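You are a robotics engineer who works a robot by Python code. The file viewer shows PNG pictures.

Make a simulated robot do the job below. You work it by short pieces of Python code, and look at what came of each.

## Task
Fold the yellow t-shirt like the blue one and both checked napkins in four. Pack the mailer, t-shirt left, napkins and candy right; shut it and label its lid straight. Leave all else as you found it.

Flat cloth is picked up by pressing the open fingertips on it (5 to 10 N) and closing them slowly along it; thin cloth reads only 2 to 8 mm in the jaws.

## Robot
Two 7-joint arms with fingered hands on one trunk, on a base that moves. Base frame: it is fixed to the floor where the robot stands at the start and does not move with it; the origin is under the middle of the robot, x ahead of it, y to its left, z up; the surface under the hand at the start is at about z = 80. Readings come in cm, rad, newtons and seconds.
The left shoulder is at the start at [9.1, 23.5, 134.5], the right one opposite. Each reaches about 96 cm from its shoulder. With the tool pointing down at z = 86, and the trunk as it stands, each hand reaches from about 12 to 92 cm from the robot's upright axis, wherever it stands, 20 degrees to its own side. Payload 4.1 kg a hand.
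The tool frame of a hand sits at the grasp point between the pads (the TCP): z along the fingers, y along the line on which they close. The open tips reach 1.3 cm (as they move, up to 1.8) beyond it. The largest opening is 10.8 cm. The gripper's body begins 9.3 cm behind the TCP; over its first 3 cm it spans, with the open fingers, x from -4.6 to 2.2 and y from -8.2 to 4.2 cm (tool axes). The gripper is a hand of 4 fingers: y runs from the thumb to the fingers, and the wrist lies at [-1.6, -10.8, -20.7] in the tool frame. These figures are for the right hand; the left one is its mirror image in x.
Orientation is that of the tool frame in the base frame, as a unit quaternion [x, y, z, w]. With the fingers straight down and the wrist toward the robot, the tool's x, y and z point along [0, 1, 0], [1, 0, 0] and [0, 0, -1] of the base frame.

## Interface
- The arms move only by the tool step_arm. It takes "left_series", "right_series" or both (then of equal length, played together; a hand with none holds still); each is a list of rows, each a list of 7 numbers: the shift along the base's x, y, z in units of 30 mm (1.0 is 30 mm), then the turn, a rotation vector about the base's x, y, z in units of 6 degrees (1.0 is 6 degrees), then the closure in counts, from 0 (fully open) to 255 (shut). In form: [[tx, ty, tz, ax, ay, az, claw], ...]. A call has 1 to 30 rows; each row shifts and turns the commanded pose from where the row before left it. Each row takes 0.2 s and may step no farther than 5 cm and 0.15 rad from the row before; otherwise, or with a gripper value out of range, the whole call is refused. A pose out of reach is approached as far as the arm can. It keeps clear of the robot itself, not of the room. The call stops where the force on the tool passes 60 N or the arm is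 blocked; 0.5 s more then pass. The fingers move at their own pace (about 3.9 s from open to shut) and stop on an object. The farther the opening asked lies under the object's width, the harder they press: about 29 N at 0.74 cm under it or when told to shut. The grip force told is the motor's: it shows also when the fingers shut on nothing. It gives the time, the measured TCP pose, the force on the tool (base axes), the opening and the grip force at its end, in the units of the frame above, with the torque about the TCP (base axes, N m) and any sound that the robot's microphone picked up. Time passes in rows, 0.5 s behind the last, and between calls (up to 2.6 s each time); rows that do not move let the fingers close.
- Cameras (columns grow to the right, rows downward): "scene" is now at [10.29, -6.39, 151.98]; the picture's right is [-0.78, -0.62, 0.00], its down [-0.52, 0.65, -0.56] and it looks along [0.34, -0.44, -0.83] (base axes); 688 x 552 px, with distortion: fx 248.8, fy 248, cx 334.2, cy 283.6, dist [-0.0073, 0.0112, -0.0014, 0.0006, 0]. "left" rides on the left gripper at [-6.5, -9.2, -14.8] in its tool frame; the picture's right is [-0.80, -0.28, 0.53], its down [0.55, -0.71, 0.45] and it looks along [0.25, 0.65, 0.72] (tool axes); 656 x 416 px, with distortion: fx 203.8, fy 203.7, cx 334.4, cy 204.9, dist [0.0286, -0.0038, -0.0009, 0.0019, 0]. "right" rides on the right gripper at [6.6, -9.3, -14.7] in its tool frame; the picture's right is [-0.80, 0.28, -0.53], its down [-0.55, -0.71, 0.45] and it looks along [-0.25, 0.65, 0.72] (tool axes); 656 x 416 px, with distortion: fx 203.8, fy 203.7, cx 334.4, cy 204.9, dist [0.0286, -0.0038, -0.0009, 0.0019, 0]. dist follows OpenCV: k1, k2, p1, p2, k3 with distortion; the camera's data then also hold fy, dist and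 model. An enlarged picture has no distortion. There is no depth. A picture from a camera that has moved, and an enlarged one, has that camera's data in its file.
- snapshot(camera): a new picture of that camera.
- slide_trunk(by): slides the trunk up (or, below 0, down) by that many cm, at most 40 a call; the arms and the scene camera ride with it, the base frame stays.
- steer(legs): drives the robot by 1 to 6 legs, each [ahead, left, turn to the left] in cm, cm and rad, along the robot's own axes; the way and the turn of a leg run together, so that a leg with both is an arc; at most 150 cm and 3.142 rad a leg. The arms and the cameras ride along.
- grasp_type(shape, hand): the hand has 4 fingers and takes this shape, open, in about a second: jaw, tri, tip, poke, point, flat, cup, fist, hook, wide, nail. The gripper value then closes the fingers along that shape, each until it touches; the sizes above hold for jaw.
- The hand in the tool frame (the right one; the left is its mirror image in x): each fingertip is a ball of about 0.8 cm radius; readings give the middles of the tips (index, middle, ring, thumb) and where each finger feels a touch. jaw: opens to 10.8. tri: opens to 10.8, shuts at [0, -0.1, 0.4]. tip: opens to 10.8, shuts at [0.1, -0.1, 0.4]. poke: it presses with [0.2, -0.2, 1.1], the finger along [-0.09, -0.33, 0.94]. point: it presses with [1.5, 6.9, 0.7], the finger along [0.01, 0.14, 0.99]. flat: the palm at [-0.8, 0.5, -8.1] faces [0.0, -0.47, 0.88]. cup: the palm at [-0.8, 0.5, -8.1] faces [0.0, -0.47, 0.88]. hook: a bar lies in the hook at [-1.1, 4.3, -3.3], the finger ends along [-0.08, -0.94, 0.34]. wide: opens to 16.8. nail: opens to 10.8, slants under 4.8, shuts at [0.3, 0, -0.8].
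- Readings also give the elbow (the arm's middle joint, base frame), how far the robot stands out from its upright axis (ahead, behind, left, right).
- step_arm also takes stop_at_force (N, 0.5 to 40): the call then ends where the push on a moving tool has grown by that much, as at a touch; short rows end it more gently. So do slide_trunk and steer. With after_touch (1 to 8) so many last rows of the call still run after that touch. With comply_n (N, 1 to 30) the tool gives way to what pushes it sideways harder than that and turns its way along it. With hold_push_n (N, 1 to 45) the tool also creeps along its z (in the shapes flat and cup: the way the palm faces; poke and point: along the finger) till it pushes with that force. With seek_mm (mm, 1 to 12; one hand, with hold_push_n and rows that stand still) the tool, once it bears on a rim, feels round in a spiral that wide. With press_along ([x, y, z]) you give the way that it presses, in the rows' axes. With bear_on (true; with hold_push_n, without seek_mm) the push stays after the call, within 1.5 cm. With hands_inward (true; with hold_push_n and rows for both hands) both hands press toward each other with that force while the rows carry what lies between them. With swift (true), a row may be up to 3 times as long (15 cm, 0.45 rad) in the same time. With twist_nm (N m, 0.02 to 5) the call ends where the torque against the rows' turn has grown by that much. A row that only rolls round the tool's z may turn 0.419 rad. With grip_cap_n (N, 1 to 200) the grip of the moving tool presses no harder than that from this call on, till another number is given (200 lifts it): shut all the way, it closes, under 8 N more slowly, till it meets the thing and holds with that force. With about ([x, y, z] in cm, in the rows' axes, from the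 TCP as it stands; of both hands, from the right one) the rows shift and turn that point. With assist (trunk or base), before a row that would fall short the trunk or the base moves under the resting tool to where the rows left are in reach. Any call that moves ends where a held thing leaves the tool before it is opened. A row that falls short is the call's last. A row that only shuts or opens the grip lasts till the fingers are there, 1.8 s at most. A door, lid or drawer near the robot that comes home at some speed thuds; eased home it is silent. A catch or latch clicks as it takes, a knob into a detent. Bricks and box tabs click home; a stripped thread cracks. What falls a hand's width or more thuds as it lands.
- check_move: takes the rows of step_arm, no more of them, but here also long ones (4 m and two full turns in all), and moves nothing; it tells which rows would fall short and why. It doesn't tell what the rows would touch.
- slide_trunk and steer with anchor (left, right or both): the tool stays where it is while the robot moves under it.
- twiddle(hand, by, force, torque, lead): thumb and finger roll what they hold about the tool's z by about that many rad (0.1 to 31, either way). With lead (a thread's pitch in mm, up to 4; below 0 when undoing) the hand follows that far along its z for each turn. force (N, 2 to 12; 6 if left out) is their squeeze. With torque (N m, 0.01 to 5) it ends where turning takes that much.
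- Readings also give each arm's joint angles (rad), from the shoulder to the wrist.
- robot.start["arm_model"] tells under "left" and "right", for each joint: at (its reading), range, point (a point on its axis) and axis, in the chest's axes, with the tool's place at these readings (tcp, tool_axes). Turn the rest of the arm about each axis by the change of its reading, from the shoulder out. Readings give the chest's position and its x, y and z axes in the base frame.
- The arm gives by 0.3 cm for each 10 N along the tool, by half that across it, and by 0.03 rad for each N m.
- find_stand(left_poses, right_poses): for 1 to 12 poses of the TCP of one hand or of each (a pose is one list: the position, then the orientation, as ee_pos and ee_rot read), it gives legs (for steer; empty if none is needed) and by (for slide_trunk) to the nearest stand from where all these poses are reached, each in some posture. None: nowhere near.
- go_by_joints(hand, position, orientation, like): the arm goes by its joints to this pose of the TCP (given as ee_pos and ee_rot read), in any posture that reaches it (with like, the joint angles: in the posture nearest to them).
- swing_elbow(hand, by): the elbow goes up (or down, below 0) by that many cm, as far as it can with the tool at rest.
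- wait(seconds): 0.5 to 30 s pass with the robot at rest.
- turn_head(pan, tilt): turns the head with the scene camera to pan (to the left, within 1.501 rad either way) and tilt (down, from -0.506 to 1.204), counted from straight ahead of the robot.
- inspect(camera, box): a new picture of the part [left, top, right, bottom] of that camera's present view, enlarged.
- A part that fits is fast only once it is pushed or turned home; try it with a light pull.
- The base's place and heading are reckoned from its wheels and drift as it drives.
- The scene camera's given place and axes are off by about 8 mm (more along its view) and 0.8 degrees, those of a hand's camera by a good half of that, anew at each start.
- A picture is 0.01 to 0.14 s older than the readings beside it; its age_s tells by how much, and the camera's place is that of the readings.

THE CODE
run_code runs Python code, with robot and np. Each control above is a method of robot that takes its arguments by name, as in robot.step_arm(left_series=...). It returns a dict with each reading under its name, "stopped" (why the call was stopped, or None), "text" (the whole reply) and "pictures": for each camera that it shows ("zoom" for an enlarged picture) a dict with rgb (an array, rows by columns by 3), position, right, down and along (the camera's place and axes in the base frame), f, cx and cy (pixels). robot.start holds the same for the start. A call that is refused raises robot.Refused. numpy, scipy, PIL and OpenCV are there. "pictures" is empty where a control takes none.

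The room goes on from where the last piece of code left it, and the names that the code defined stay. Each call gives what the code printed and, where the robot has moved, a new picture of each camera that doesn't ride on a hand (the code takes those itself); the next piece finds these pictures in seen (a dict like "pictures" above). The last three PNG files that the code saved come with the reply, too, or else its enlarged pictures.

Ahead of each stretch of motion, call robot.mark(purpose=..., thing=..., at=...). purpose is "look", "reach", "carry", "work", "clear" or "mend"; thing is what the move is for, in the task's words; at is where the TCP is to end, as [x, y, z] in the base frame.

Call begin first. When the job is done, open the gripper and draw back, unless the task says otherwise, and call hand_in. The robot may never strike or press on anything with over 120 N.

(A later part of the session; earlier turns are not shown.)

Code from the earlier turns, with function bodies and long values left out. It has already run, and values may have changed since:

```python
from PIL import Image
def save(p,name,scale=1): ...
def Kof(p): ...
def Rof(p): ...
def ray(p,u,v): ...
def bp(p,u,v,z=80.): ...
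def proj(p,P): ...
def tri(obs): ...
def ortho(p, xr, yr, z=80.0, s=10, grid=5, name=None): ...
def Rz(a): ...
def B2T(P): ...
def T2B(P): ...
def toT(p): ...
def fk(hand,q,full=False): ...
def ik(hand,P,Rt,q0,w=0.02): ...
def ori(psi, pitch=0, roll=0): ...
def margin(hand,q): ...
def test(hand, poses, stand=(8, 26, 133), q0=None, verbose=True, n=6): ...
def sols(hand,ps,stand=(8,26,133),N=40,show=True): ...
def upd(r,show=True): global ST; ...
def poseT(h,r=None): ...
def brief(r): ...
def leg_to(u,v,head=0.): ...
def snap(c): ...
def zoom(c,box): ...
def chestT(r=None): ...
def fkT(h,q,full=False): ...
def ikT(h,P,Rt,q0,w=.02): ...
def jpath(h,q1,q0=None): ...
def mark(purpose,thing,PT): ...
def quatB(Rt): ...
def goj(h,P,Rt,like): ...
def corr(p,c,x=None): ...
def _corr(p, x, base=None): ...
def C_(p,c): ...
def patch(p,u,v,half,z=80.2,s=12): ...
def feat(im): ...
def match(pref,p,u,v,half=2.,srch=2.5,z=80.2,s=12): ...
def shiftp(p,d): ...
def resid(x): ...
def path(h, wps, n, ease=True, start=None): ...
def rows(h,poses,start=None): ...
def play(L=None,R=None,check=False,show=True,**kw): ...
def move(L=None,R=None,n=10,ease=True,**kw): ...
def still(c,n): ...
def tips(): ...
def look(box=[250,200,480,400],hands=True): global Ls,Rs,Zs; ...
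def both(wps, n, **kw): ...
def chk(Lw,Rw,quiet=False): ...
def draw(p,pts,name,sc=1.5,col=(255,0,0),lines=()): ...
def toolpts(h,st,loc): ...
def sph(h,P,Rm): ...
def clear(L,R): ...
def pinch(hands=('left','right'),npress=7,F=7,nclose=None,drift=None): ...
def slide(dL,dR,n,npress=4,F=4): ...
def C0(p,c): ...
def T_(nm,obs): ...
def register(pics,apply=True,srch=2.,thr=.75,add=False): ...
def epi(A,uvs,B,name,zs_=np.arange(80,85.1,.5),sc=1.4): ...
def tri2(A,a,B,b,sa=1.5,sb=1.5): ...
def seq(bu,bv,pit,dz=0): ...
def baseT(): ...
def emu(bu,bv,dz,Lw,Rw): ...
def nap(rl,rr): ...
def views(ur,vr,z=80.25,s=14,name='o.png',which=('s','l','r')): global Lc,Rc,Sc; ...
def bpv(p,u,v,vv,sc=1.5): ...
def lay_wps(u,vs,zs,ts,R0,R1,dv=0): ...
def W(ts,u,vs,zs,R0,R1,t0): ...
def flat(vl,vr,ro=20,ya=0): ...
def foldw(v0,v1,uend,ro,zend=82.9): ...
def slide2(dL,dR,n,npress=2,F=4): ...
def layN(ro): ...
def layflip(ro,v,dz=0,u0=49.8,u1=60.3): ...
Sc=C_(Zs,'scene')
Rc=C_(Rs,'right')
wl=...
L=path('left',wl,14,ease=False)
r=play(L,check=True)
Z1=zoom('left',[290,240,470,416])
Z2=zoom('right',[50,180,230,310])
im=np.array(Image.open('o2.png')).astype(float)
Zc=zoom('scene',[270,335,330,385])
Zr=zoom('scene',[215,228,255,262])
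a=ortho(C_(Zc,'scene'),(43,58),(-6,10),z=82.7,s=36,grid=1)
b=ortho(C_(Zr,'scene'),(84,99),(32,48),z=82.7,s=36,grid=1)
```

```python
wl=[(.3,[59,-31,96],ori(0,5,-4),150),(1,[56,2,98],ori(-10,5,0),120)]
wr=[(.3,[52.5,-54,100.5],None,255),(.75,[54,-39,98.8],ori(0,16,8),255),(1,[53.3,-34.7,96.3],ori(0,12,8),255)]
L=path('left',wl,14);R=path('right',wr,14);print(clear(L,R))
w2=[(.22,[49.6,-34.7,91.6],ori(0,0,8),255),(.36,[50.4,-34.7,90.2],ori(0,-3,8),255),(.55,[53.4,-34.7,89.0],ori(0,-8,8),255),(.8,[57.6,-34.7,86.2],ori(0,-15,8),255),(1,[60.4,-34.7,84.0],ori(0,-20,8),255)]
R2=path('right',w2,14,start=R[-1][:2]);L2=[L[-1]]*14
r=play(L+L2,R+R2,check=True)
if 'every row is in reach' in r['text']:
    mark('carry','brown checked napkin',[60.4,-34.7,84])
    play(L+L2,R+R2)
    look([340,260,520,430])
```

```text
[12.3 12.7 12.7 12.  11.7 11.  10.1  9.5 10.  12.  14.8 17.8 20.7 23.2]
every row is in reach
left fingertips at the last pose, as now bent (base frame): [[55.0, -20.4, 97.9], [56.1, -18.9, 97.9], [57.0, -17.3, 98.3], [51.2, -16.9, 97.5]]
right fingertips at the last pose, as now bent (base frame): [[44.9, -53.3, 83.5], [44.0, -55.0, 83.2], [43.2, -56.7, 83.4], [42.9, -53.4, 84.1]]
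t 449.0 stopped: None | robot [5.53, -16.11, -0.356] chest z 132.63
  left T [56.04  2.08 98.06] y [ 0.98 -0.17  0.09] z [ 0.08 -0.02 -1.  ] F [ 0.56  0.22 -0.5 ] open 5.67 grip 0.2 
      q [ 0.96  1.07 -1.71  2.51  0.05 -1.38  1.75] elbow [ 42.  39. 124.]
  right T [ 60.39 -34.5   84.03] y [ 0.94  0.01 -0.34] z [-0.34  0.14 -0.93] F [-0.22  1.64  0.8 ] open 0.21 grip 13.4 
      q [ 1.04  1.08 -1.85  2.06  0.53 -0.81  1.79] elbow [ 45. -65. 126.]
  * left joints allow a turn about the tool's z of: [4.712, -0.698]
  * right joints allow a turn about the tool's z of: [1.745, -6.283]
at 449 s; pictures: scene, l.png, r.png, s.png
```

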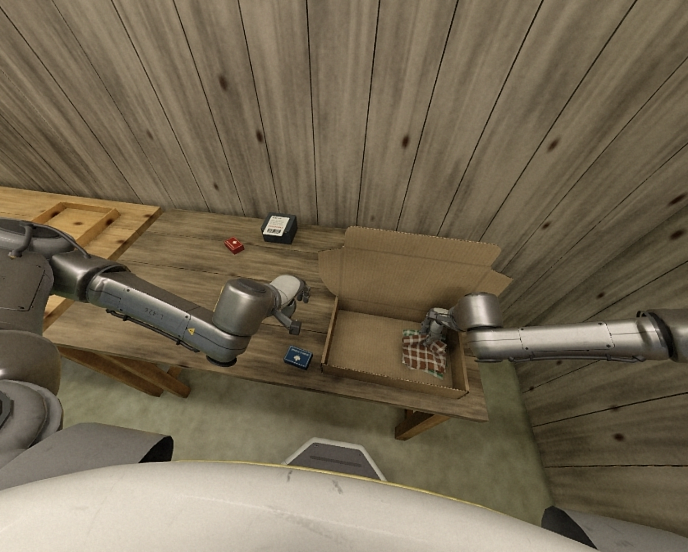

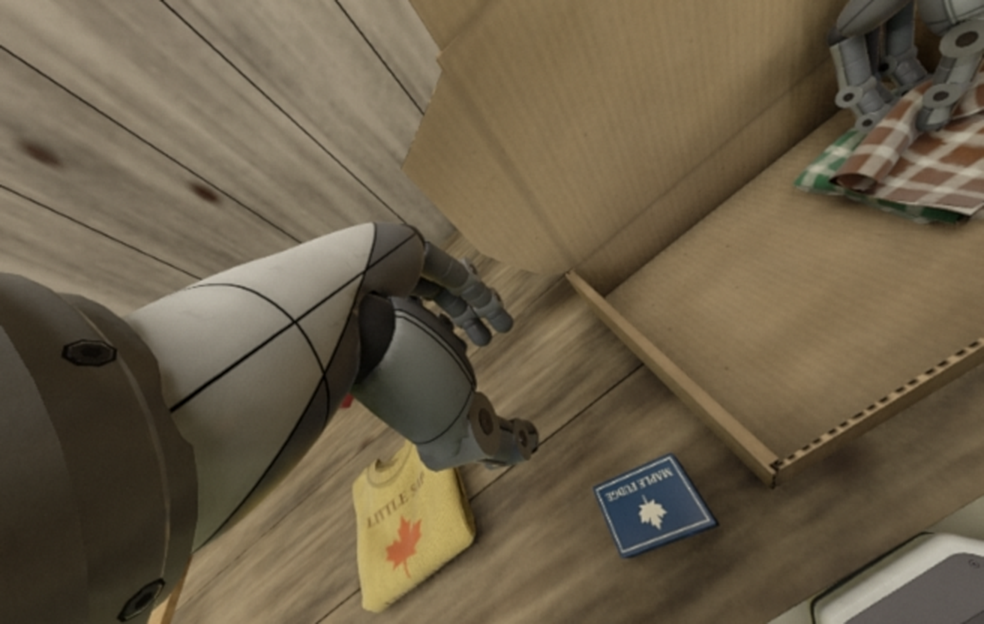

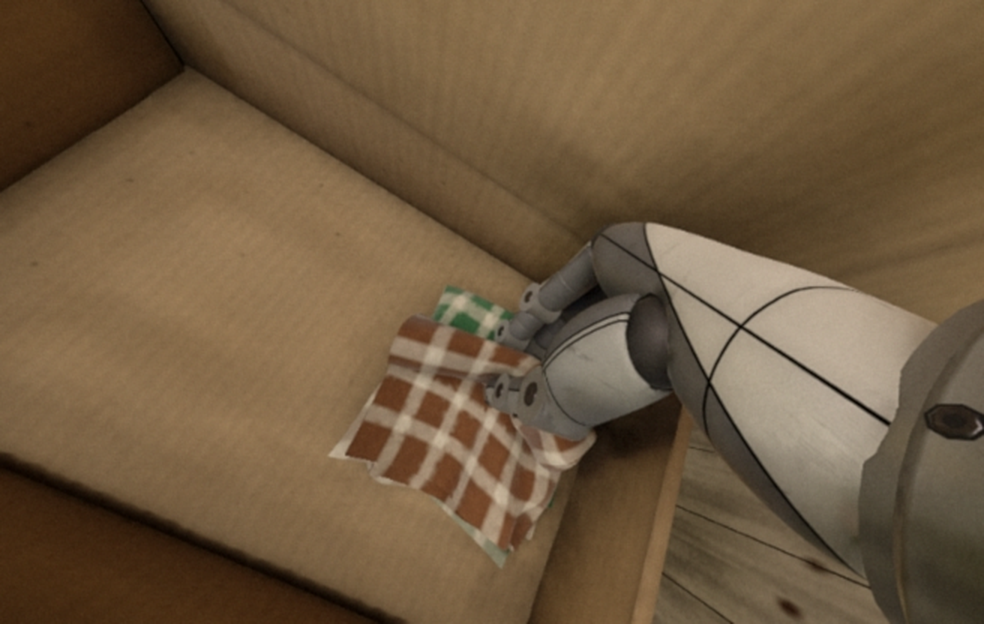

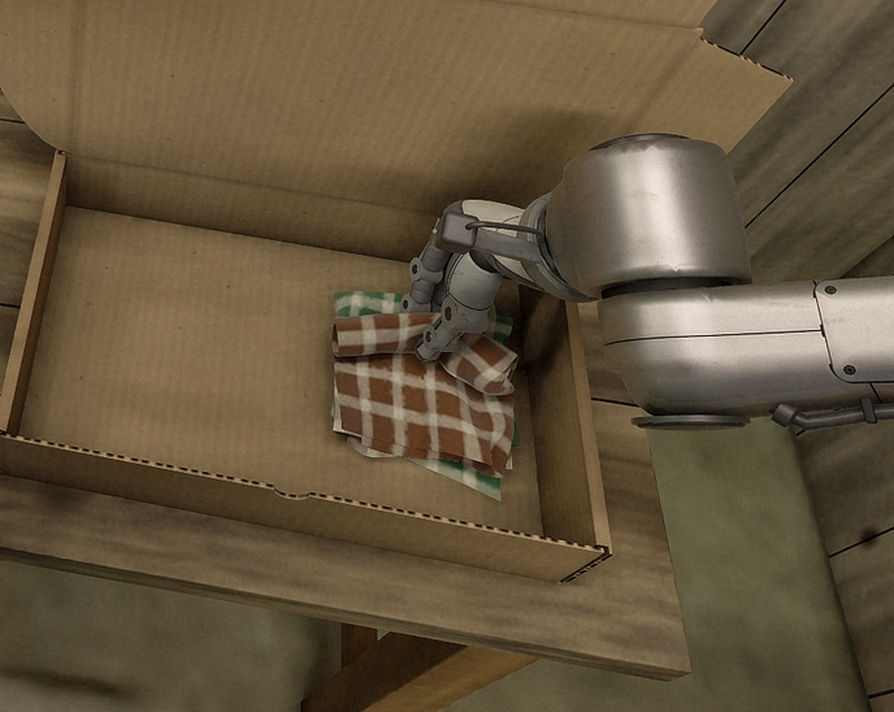

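```python
wr=[(.12,[60.7,-34.6,83.8],ori(0,-18,7),255),(.5,[61.0,-34.6,83.8],ori(0,-10,5),190),(.72,[62.2,-34.6,84.4],ori(0,1,4),180),(1,[60.3,-34.6,89.5],ori(0,3,3),150)]
R=path('right',wr,15,ease=False)
r=play(None,R,check=True)
if 'every row is in reach' in r['text']:
    mark('clear','brown checked napkin',[60.3,-34.6,89.5])
    play(None,R);look([380,300,490,410]);views((44,70),(-46,-22),s=22,z=82)
```

```text
every row is in reach
right fingertips at the last pose, as now bent (base frame): [[44.9, -53.5, 89.1], [44.1, -55.2, 89.0], [43.3, -56.8, 89.2], [42.8, -53.5, 89.1]]
t 452.5 stopped: None | robot [5.53, -16.11, -0.356] chest z 132.77
  left T [56.05  2.02 98.02] y [ 0.98 -0.17  0.09] z [ 0.08 -0.02 -1.  ] F [ 0.89  0.46 -0.4 ] open 5.67 grip 0.1 
      q [ 0.96  1.06 -1.71  2.51  0.05 -1.38  1.75] elbow [ 42.  39. 124.]
  right T [ 60.23 -34.64  89.48] y [ 1.   -0.    0.05] z [ 0.05  0.05 -1.  ] F [0.93 0.37 0.2 ] open 4.45 grip 0.1 
      q [ 0.89  1.14 -1.78  2.25 -0.04 -1.15  1.97] elbow [ 42. -67. 124.]
  * right joints allow a turn about the tool's z of: [1.396, -6.109]
at 453 s; pictures: scene, r.png, s.png, o.png
```

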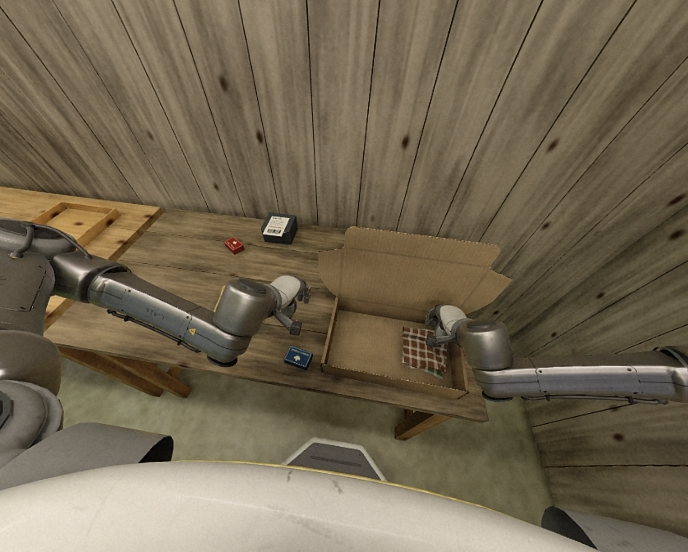

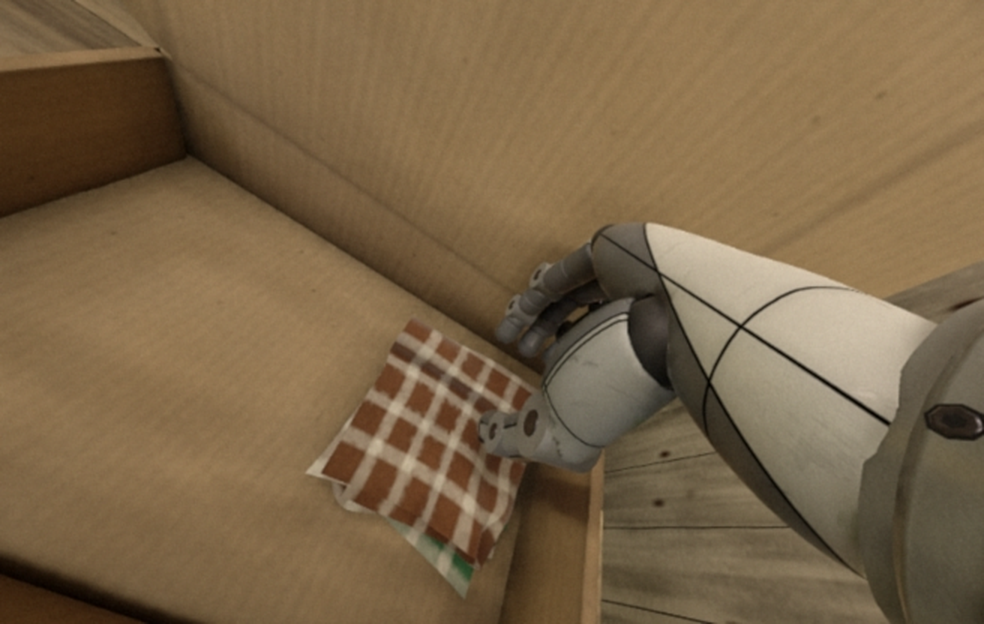

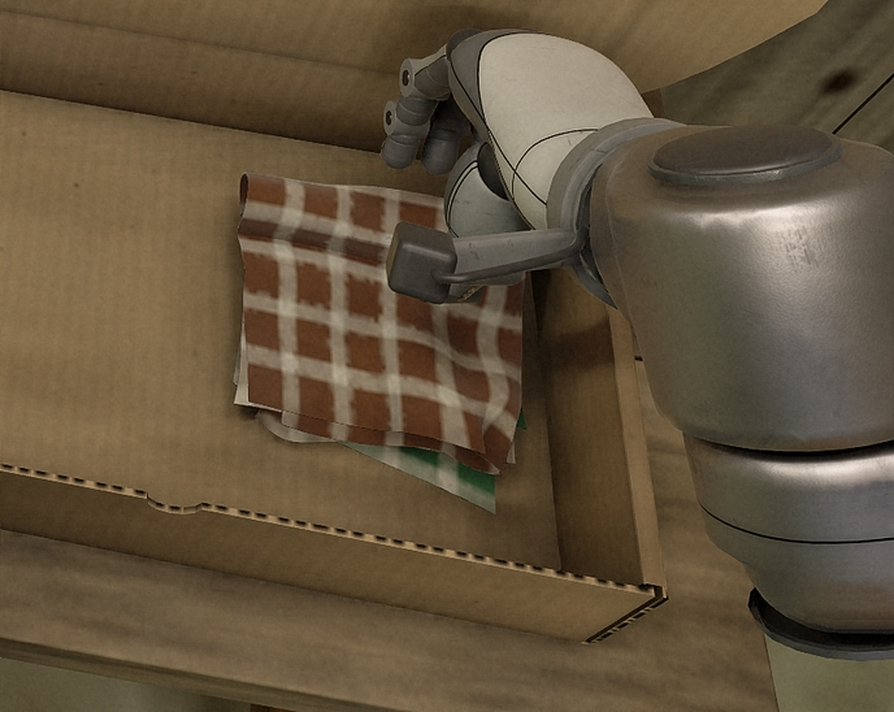

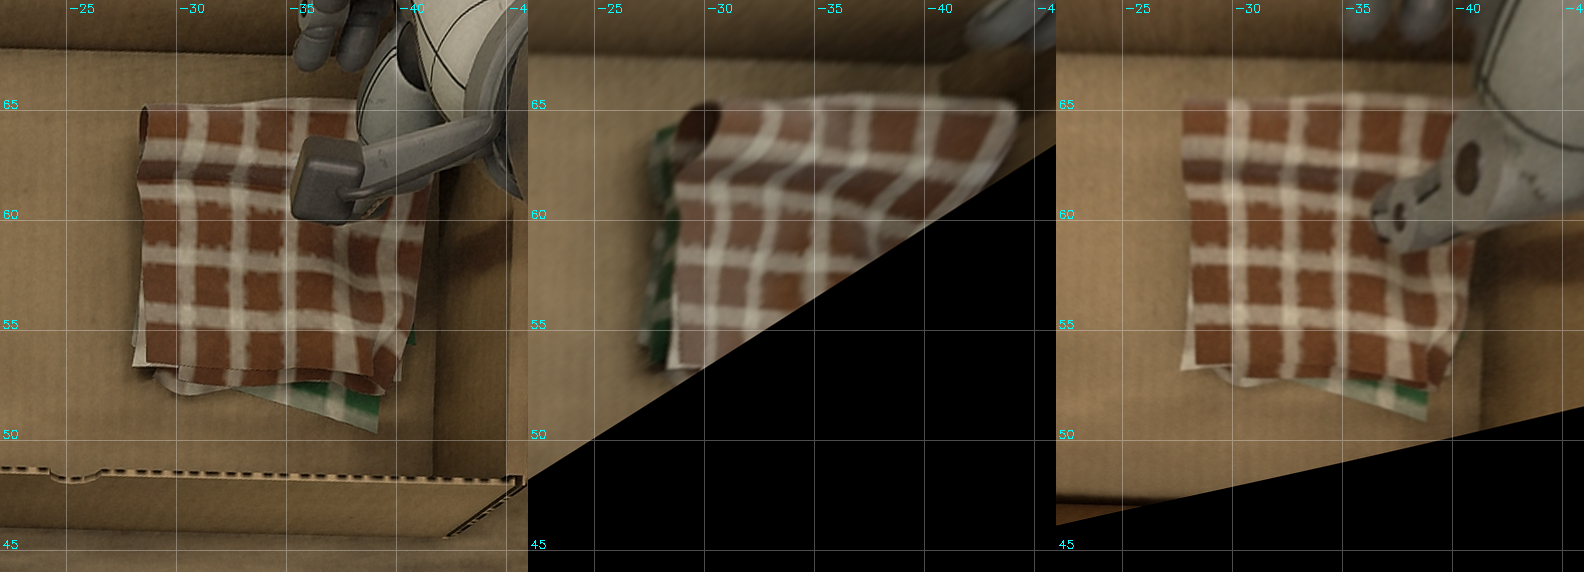

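```python
CB=ori(80,0,-5)
wr=[(.25,[58,-30,95],ori(12,2,2),120),(.75,[51,-2,92],ori(72,0,-4),65),(1,[50.3,1.9,87],CB,62)]
wl=[(.6,[54,20,98],ori(-25,5,0),100),(1,[54,24,98],ori(-30,5,0),90)]
L=path('left',wl,17);R=path('right',wr,17);print(clear(L,R))
r=play(L,R,check=True)
if 'every row is in reach' in r['text']:
    mark('reach','candy (maple fudge)',[50.3,1.9,87])
    play(L,R);look([250,300,360,400]);views((42,58),(-8,10),s=25,z=82.45);tips()
```

```text
[24.4 25.7 27.2 28.6 30.  31.4 31.4 29.  24.9 21.1 18.4 17.3 16.8 16.7 16.5 16.5 16.6]
every row is in reach
left fingertips at the last pose, as now bent (base frame): [[61.0, -0.6, 97.9], [62.4, 0.5, 98.0], [64.0, 1.7, 98.4], [57.5, 5.9, 97.4]]
right fingertips at the last pose, as now bent (base frame): [[48.8, -13.5, 86.5], [50.4, -14.3, 86.6], [51.9, -15.1, 87.2], [46.6, -19.1, 86.7]]
Traceback (most recent call last):
  File "code152", line 8, in <module>
    play(L,R);look([250,300,360,400]);views((42,58),(-8,10),s=25,z=82.45);tips()
    ~~~~^^^^^
  File "code19", line 31, in play
    r=robot.step_arm(**a,**kw)
Refused: row 7 steps farther than a row can; nothing moved
at 453 s; pictures: scene
```

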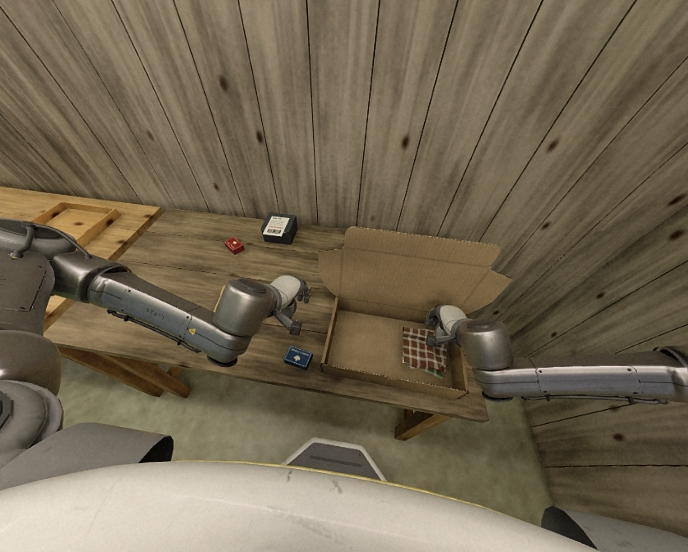

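```python
def maxstep(h,P):
    r=np.array(rows(h,P));return np.linalg.norm(r[:,:3],axis=1).max()*3,np.radians(np.linalg.norm(r[:,3:6],axis=1).max()*6)
def go(wl=None,wr=None,n=8,ease=True,chk_=True,minclear=.5,**kw):
    # as move, but adds rows until the steps are allowed, and checks reach and clearance first
    while True:
        L=path('left',wl,n,ease) if wl else None;R=path('right',wr,n,ease) if wr else None
        ms=[maxstep(h,p) for h,p in(('left',L),('right',R)) if p]
        if max(m[0] for m in ms)<4.8 and max(m[1] for m in ms)<.146: break
        n+=1
        if n>30: raise Exception('too long')
    LL=L or [poseT('left')+(0,)]*n;RR=R or [poseT('right')+(0,)]*n
    c=clear(LL,RR).min();print('rows',n,'clear',c)
    if c<minclear: raise Exception('hands too close')
    if chk_:
        a={}
        if L: a['left_series']=rows('left',L)
        if R: a['right_series']=rows('right',R)
        t=robot.check_move(**a)['text']
        if 'every row is in reach' not in t: raise Exception(t)
    return play(L,R,**kw)
mark('reach','candy (maple fudge)',[50.3,1.9,87])
go(wl,wr,n=17);look([250,300,360,400]);views((42,58),(-8,10),s=25,z=82.45);tips()
```

```text
rows 20 clear 16.5
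t 457.6 stopped: None | robot [5.53, -16.11, -0.356] chest z 132.68
  left T [53.95 24.04 98.08] y [ 0.86 -0.5   0.09] z [ 0.08 -0.05 -1.  ] F [ 0.07 -1.26 -0.7 ] open 7.05 grip 0.1 
      q [ 0.72  1.75 -1.6   2.23 -0.3  -0.21  1.63] elbow [ 23.  48. 139.]
  right T [50.41  1.89 87.02] y [ 0.18  0.98 -0.  ] z [ 0.08 -0.02 -1.  ] F [ 0.82 -0.43  0.7 ] open 8.01 grip 0.1 
      q [ 1.29  0.34 -1.99  1.94  0.23 -0.7   1.19] elbow [ 57. -38. 123.]
  * left joints allow a turn about the tool's z of: [6.283, -1.047]
  * right joints allow a turn about the tool's z of: [1.571, -1.396]
left 7.05 [[-0.88, 4.18, 0.35], [0.93, 4.23, 0.45], [2.87, 4.25, 0.04], [0.48, -4.19, 0.38]]
right 8.01 [[0.89, 4.83, 0.43], [-1.02, 4.85, 0.39], [-2.78, 4.89, 0.03], [-0.41, -4.8, 0.37]]
at 458 s; pictures: scene, r.png, s.png, o.png
```

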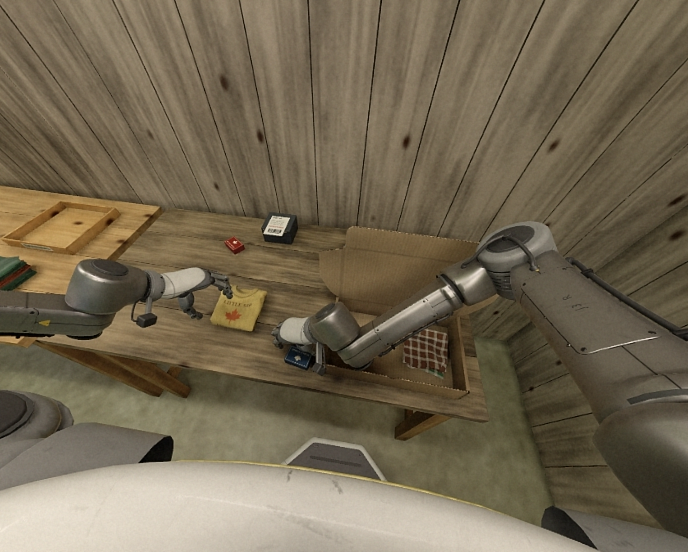

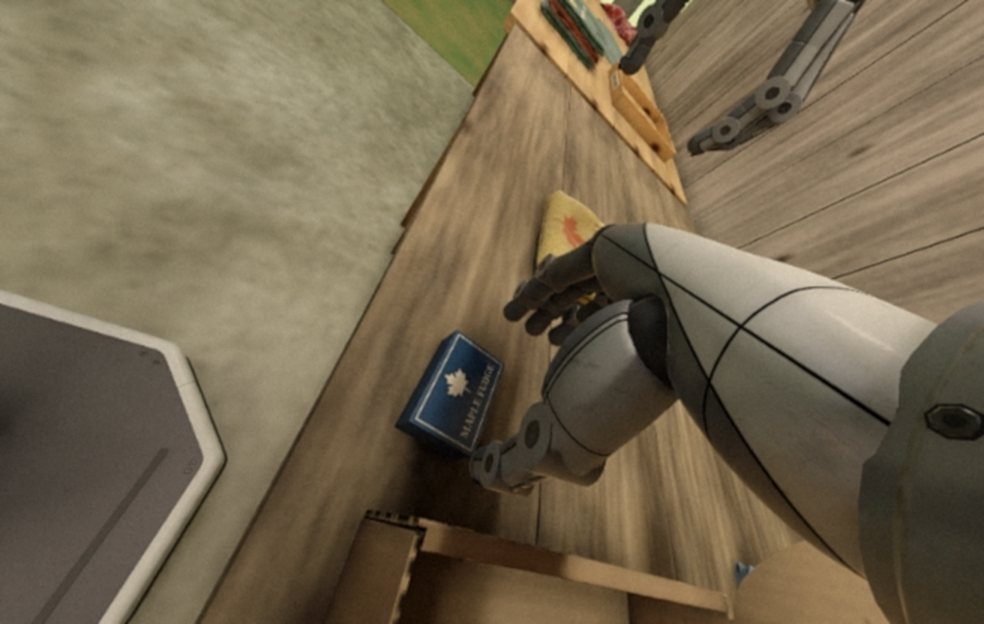

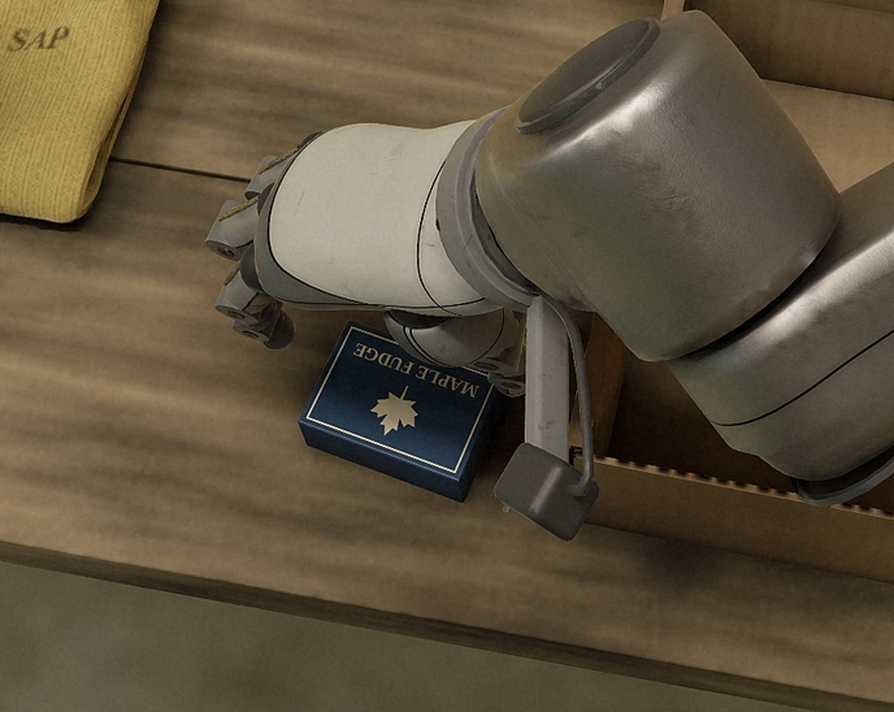

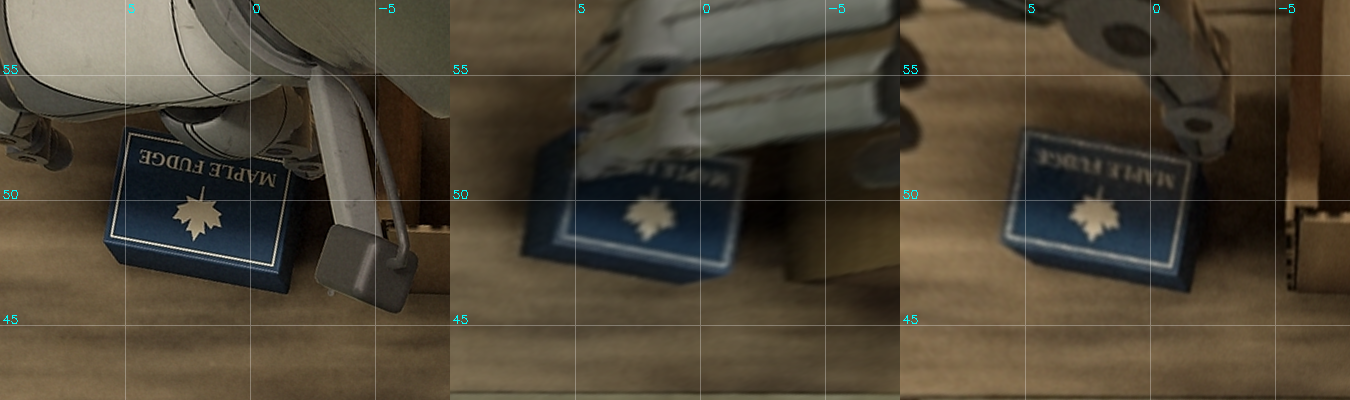

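```python
mark('reach','candy (maple fudge)',[50.35,2.05,82.05])
go(None,[(.4,[50.35,2.05,85],CB,52),(1,[50.35,2.05,82.05],CB,52)],n=6,stop_at_force=8)
mark('work','candy (maple fudge)',[50.35,2.05,82.05])
play(None,still((60,140),5)+still(140,3),grip_cap_n=7);tips()
look([250,300,360,400])
```

```text
rows 6 clear 16.8
t 460.0 stopped: None | robot [5.53, -16.11, -0.356] chest z 132.67
  left T [53.98 24.   98.08] y [ 0.86 -0.5   0.09] z [ 0.08 -0.05 -1.  ] F [ 0.2  -1.32 -0.8 ] open 7.05 grip 0.1 
      q [ 0.72  1.75 -1.6   2.23 -0.3  -0.21  1.63] elbow [ 23.  48. 139.]
  right T [50.26  2.06 82.  ] y [ 0.17  0.98 -0.  ] z [ 0.08 -0.02 -1.  ] F [0.5  0.63 0.4 ] open 8.53 grip 0.2 
      q [ 1.2   0.3  -2.01  1.81  0.16 -0.65  1.18] elbow [ 55. -38. 119.]
  * right joints allow a turn about the tool's z of: [1.92, -1.396]
t 462.7 stopped: None | robot [5.53, -16.11, -0.356] chest z 132.67
  left T [53.98 24.   98.08] y [ 0.86 -0.5   0.09] z [ 0.08 -0.05 -1.  ] F [ 0.25 -1.19 -0.7 ] open 7.05 grip 0.0 
      q [ 0.72  1.75 -1.6   2.23 -0.3  -0.21  1.63] elbow [ 23.  48. 139.]
  right T [50.29  2.04 82.01] y [ 0.18  0.98 -0.  ] z [ 0.08 -0.02 -1.  ] F [0.3  0.87 0.7 ] open 6.79 grip 7.2 
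      q [ 1.2   0.3  -2.01  1.81  0.16 -0.65  1.18] elbow [ 55. -38. 119.]
  * right_touch: [[0.97, 3.65, 0.37], [-1.03, 3.66, 0.41], -, [-0.4, -3.43, 0.32]]
  * right joints allow a turn about the tool's z of: [1.92, -1.396]
left 7.05 [[-0.88, 4.18, 0.35], [0.93, 4.23, 0.45], [2.87, 4.25, 0.04], [0.48, -4.19, 0.38]]
right 6.79 [[0.86, 4.14, 0.43], [-1.05, 4.37, 0.42], [-2.67, 3.82, -0.01], [-0.44, -3.9, 0.37]]
at 463 s; pictures: scene, l.png, r.png, s.png
```

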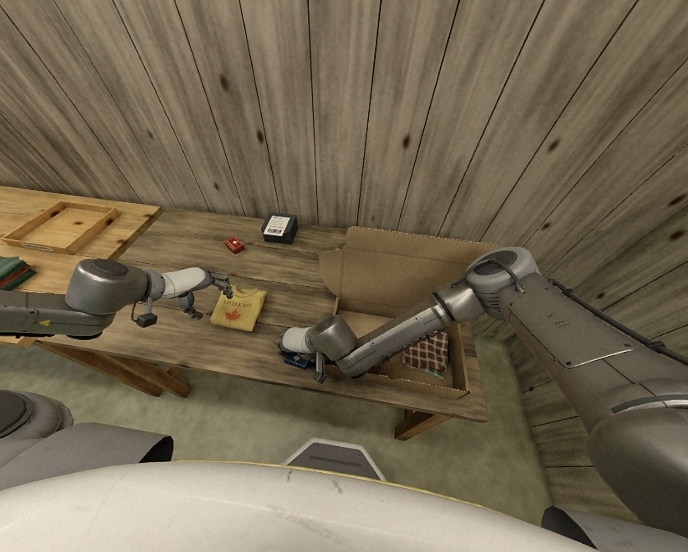

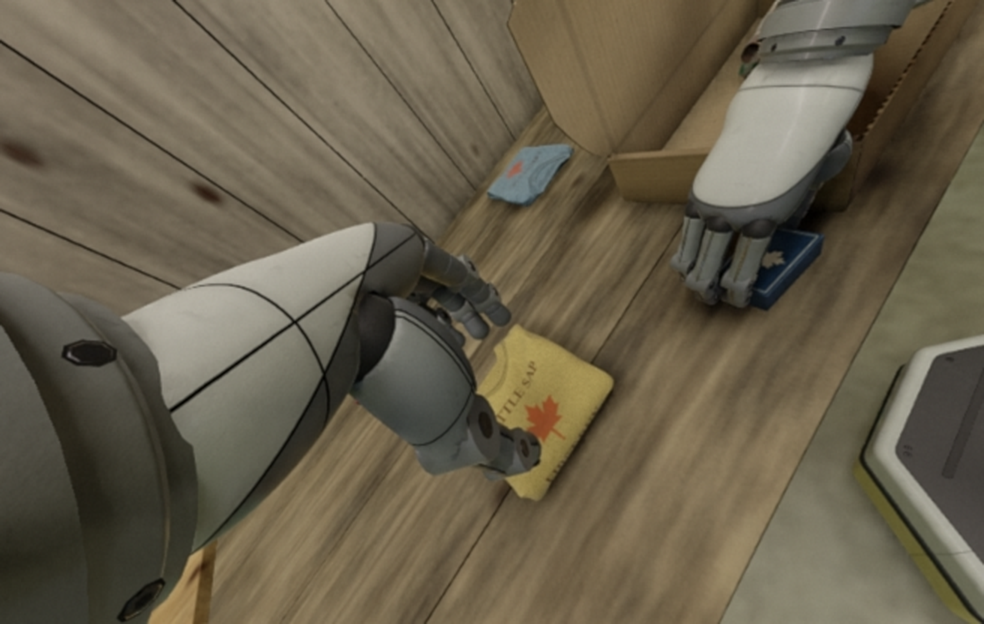

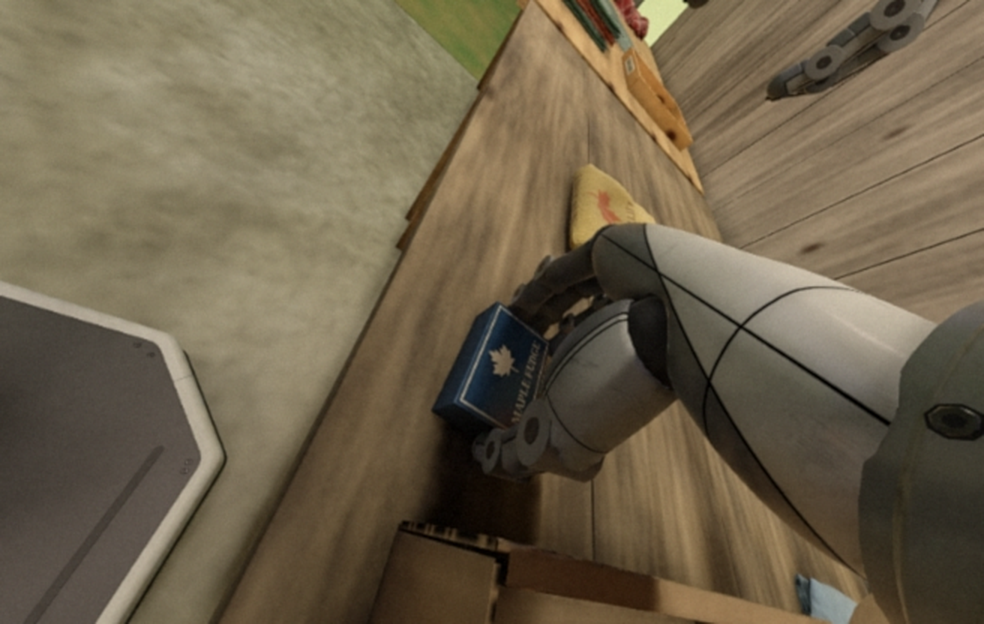

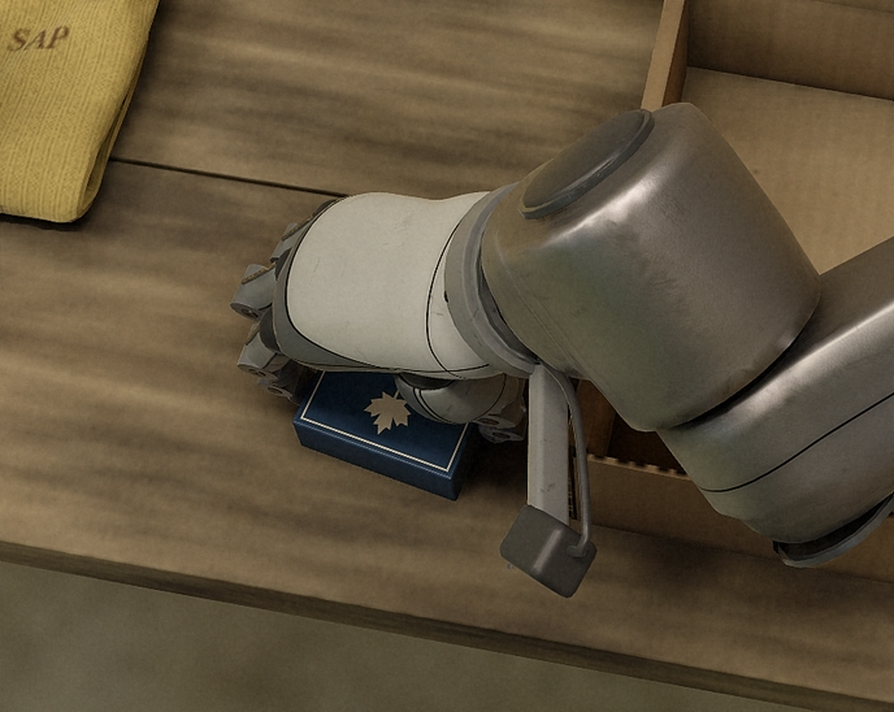

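```python
CP=ori(88.8,0,-5)
mark('carry','candy (maple fudge)',[50.3,-33.5,82.4])
go(None,[(.28,[50.4,1.5,90.5],None,140),(.75,[50.4,-27,92.5],CP,140),(1,[50.3,-33.5,89.5],CP,140)],n=16)
look([370,300,490,410]);views((43,58),(-46,-24),s=24,z=80.5,which=('s','r'))
a=ortho(Sc,(43,58),(-46,-24),z=87.05,s=24,grid=1);b=ortho(Rc,(43,58),(-46,-24),z=87.05,s=24,grid=1)
Image.fromarray(np.vstack([np.array(Image.open('o.png')),np.hstack([a,b])])).save('o.png')
```

```text
rows 22 clear 16.1
t 468.4 stopped: None | robot [5.53, -16.11, -0.356] chest z 132.72
  left T [53.99 23.94 98.1 ] y [ 0.86 -0.5   0.09] z [ 0.08 -0.05 -1.  ] F [-0.1  -1.11 -1.  ] open 7.05 grip 0.0 
      q [ 0.72  1.75 -1.59  2.22 -0.3  -0.2   1.63] elbow [ 23.  48. 139.]
  right T [ 50.34 -33.45  89.55] y [0.02 1.   0.  ] z [ 0.09 -0.   -1.  ] F [-0.7   0.15 -1.2 ] open 6.66 grip 7.0 
      q [ 1.23  1.26 -2.21  2.2  -0.05 -0.1   0.77] elbow [ 43. -68. 133.]
  * right_touch: [[0.94, 3.68, 0.41], [-1.02, 3.72, 0.39], -, [-0.33, -3.49, 0.35]]
  * right joints allow a turn about the tool's z of: [2.269, -4.538]
at 468 s; pictures: scene, r.png, s.png, o.png
```

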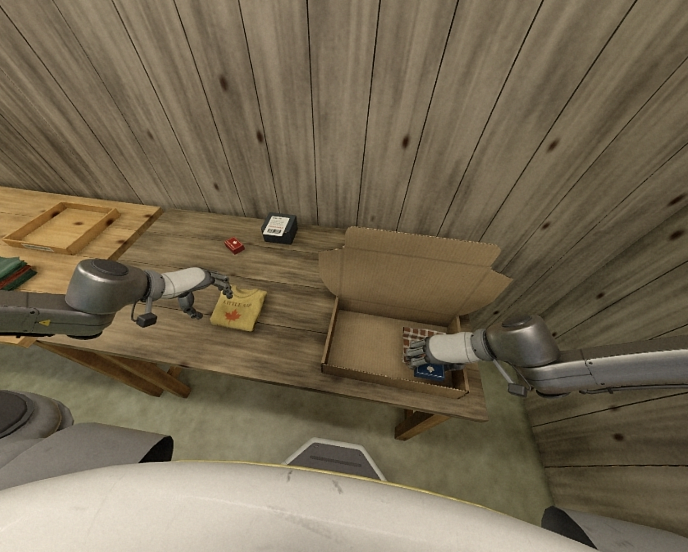

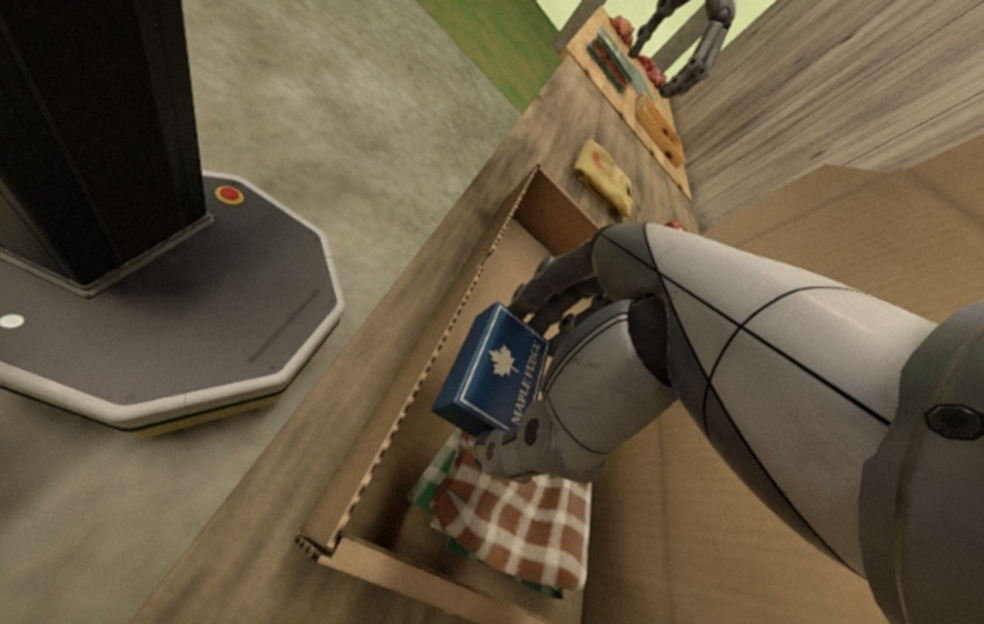

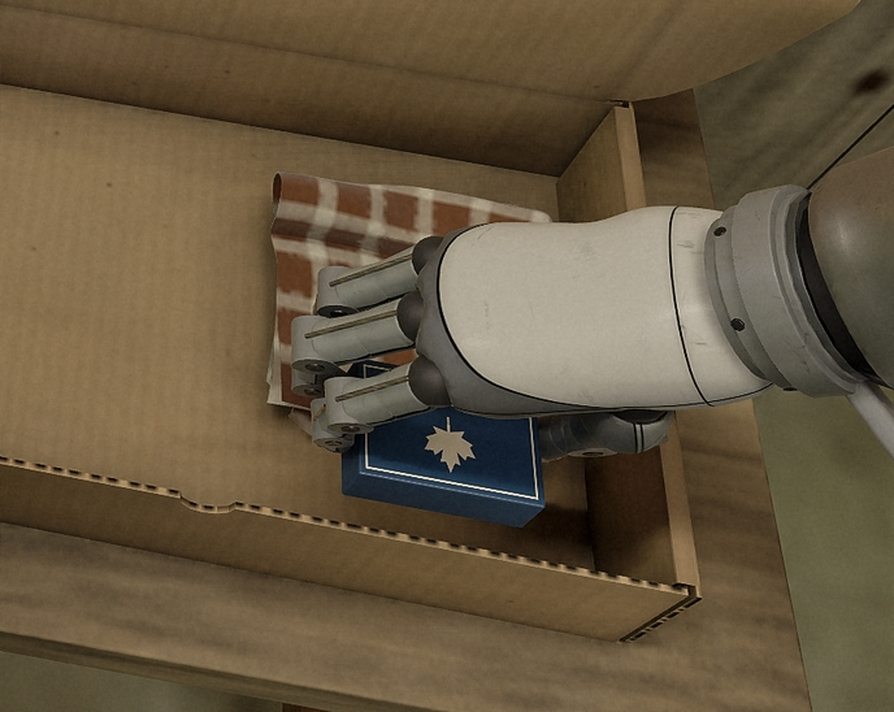

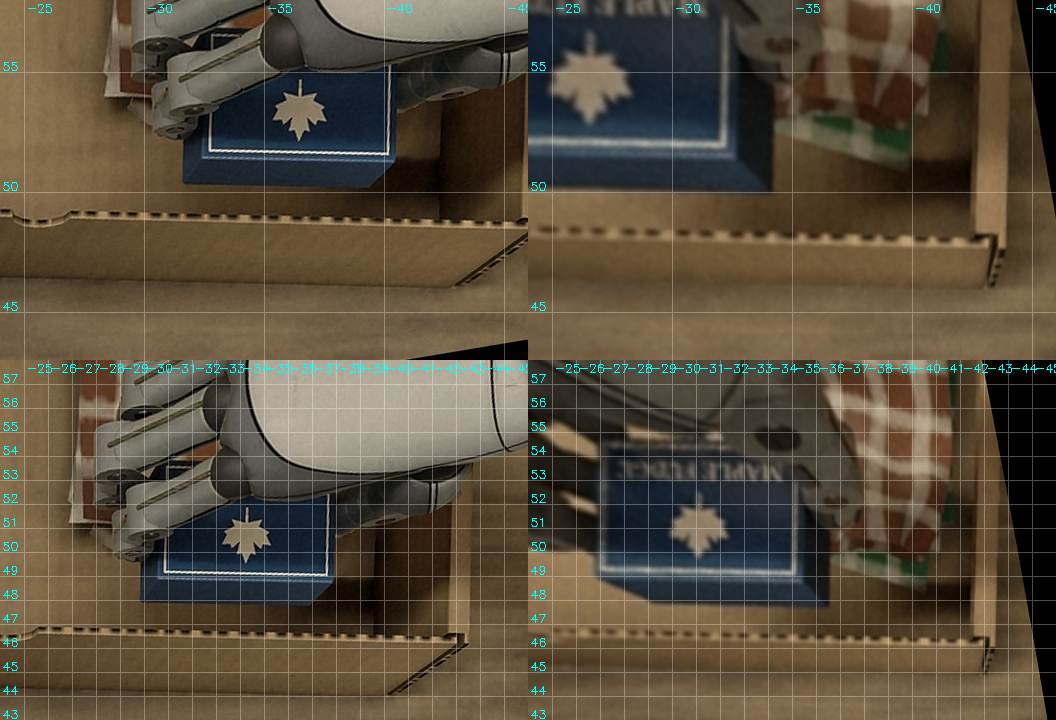

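```python
go(None,[(1,[50.2,-33.4,82.35],CP,140)],n=8,stop_at_force=6)
mark('clear','candy (maple fudge)',[50.2,-33.4,95])
play(None,still((100,62),2)+still(62,1))
P=poseT('right')[0]
go(None,[(.6,P+[0,0,8],None,62),(1,P+[-2,3,14],ori(80,0,-5),62)],n=8)
look([370,300,490,410])
```

```text
rows 8 clear 50.3
t 471.8 stopped: None | robot [5.53, -16.11, -0.356] chest z 132.72
  left T [53.98 23.94 98.11] y [ 0.86 -0.5   0.09] z [ 0.08 -0.05 -1.  ] F [-0.   -1.08 -1.1 ] open 7.05 grip 0.1 
      q [ 0.72  1.75 -1.59  2.22 -0.3  -0.2   1.63] elbow [ 23.  48. 139.]
  right T [ 50.14 -33.42  82.31] y [0.02 1.   0.  ] z [ 0.09  0.   -1.  ] F [-0.93 -0.91  1.  ] open 6.63 grip 6.8 
      q [ 0.99  1.17 -2.06  2.03 -0.08 -0.09  0.72] elbow [ 42. -68. 127.]
  * right_touch: [[0.86, 3.66, 0.38], [-0.98, 3.69, 0.36], -, [-0.37, -3.39, 0.38]]
  * right joints allow a turn about the tool's z of: [3.142, -4.538]
t 473.2 stopped: None | robot [5.53, -16.11, -0.356] chest z 132.72
  left T [53.99 23.94 98.1 ] y [ 0.86 -0.5   0.09] z [ 0.08 -0.05 -1.  ] F [-0.28 -1.19 -1.1 ] open 7.05 grip 0.1 
      q [ 0.72  1.75 -1.59  2.22 -0.3  -0.2   1.63] elbow [ 23.  48. 139.]
  right T [ 50.16 -33.42  82.33] y [0.02 1.   0.  ] z [ 0.09  0.   -1.  ] F [-0.62 -0.89  1.  ] open 8.35 grip 0.0 
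      q [ 0.99  1.17 -2.06  2.03 -0.08 -0.09  0.72] elbow [ 42. -68. 127.]
  * right joints allow a turn about the tool's z of: [3.142, -4.538]
rows 8 clear 47.1
t 475.4 stopped: None | robot [5.53, -16.11, -0.356] chest z 132.77
  left T [53.99 23.94 98.09] y [ 0.86 -0.5   0.09] z [ 0.08 -0.05 -1.  ] F [ 0.74 -0.78 -1.3 ] open 7.05 grip 0.0 
      q [ 0.72  1.74 -1.59  2.22 -0.3  -0.2   1.64] elbow [ 23.  48. 139.]
  right T [ 48.13 -30.47  96.33] y [ 0.16  0.99 -0.  ] z [ 0.09 -0.02 -1.  ] F [ 1.15 -0.19 -0.2 ] open 8.35 grip 0.1 
      q [ 1.35  1.31 -2.26  2.44 -0.05 -0.34  0.94] elbow [ 42. -68. 137.]
  * right joints allow a turn about the tool's z of: [0.524, -3.316]
at 475 s; pictures: scene, l.png, r.png, s.png
```

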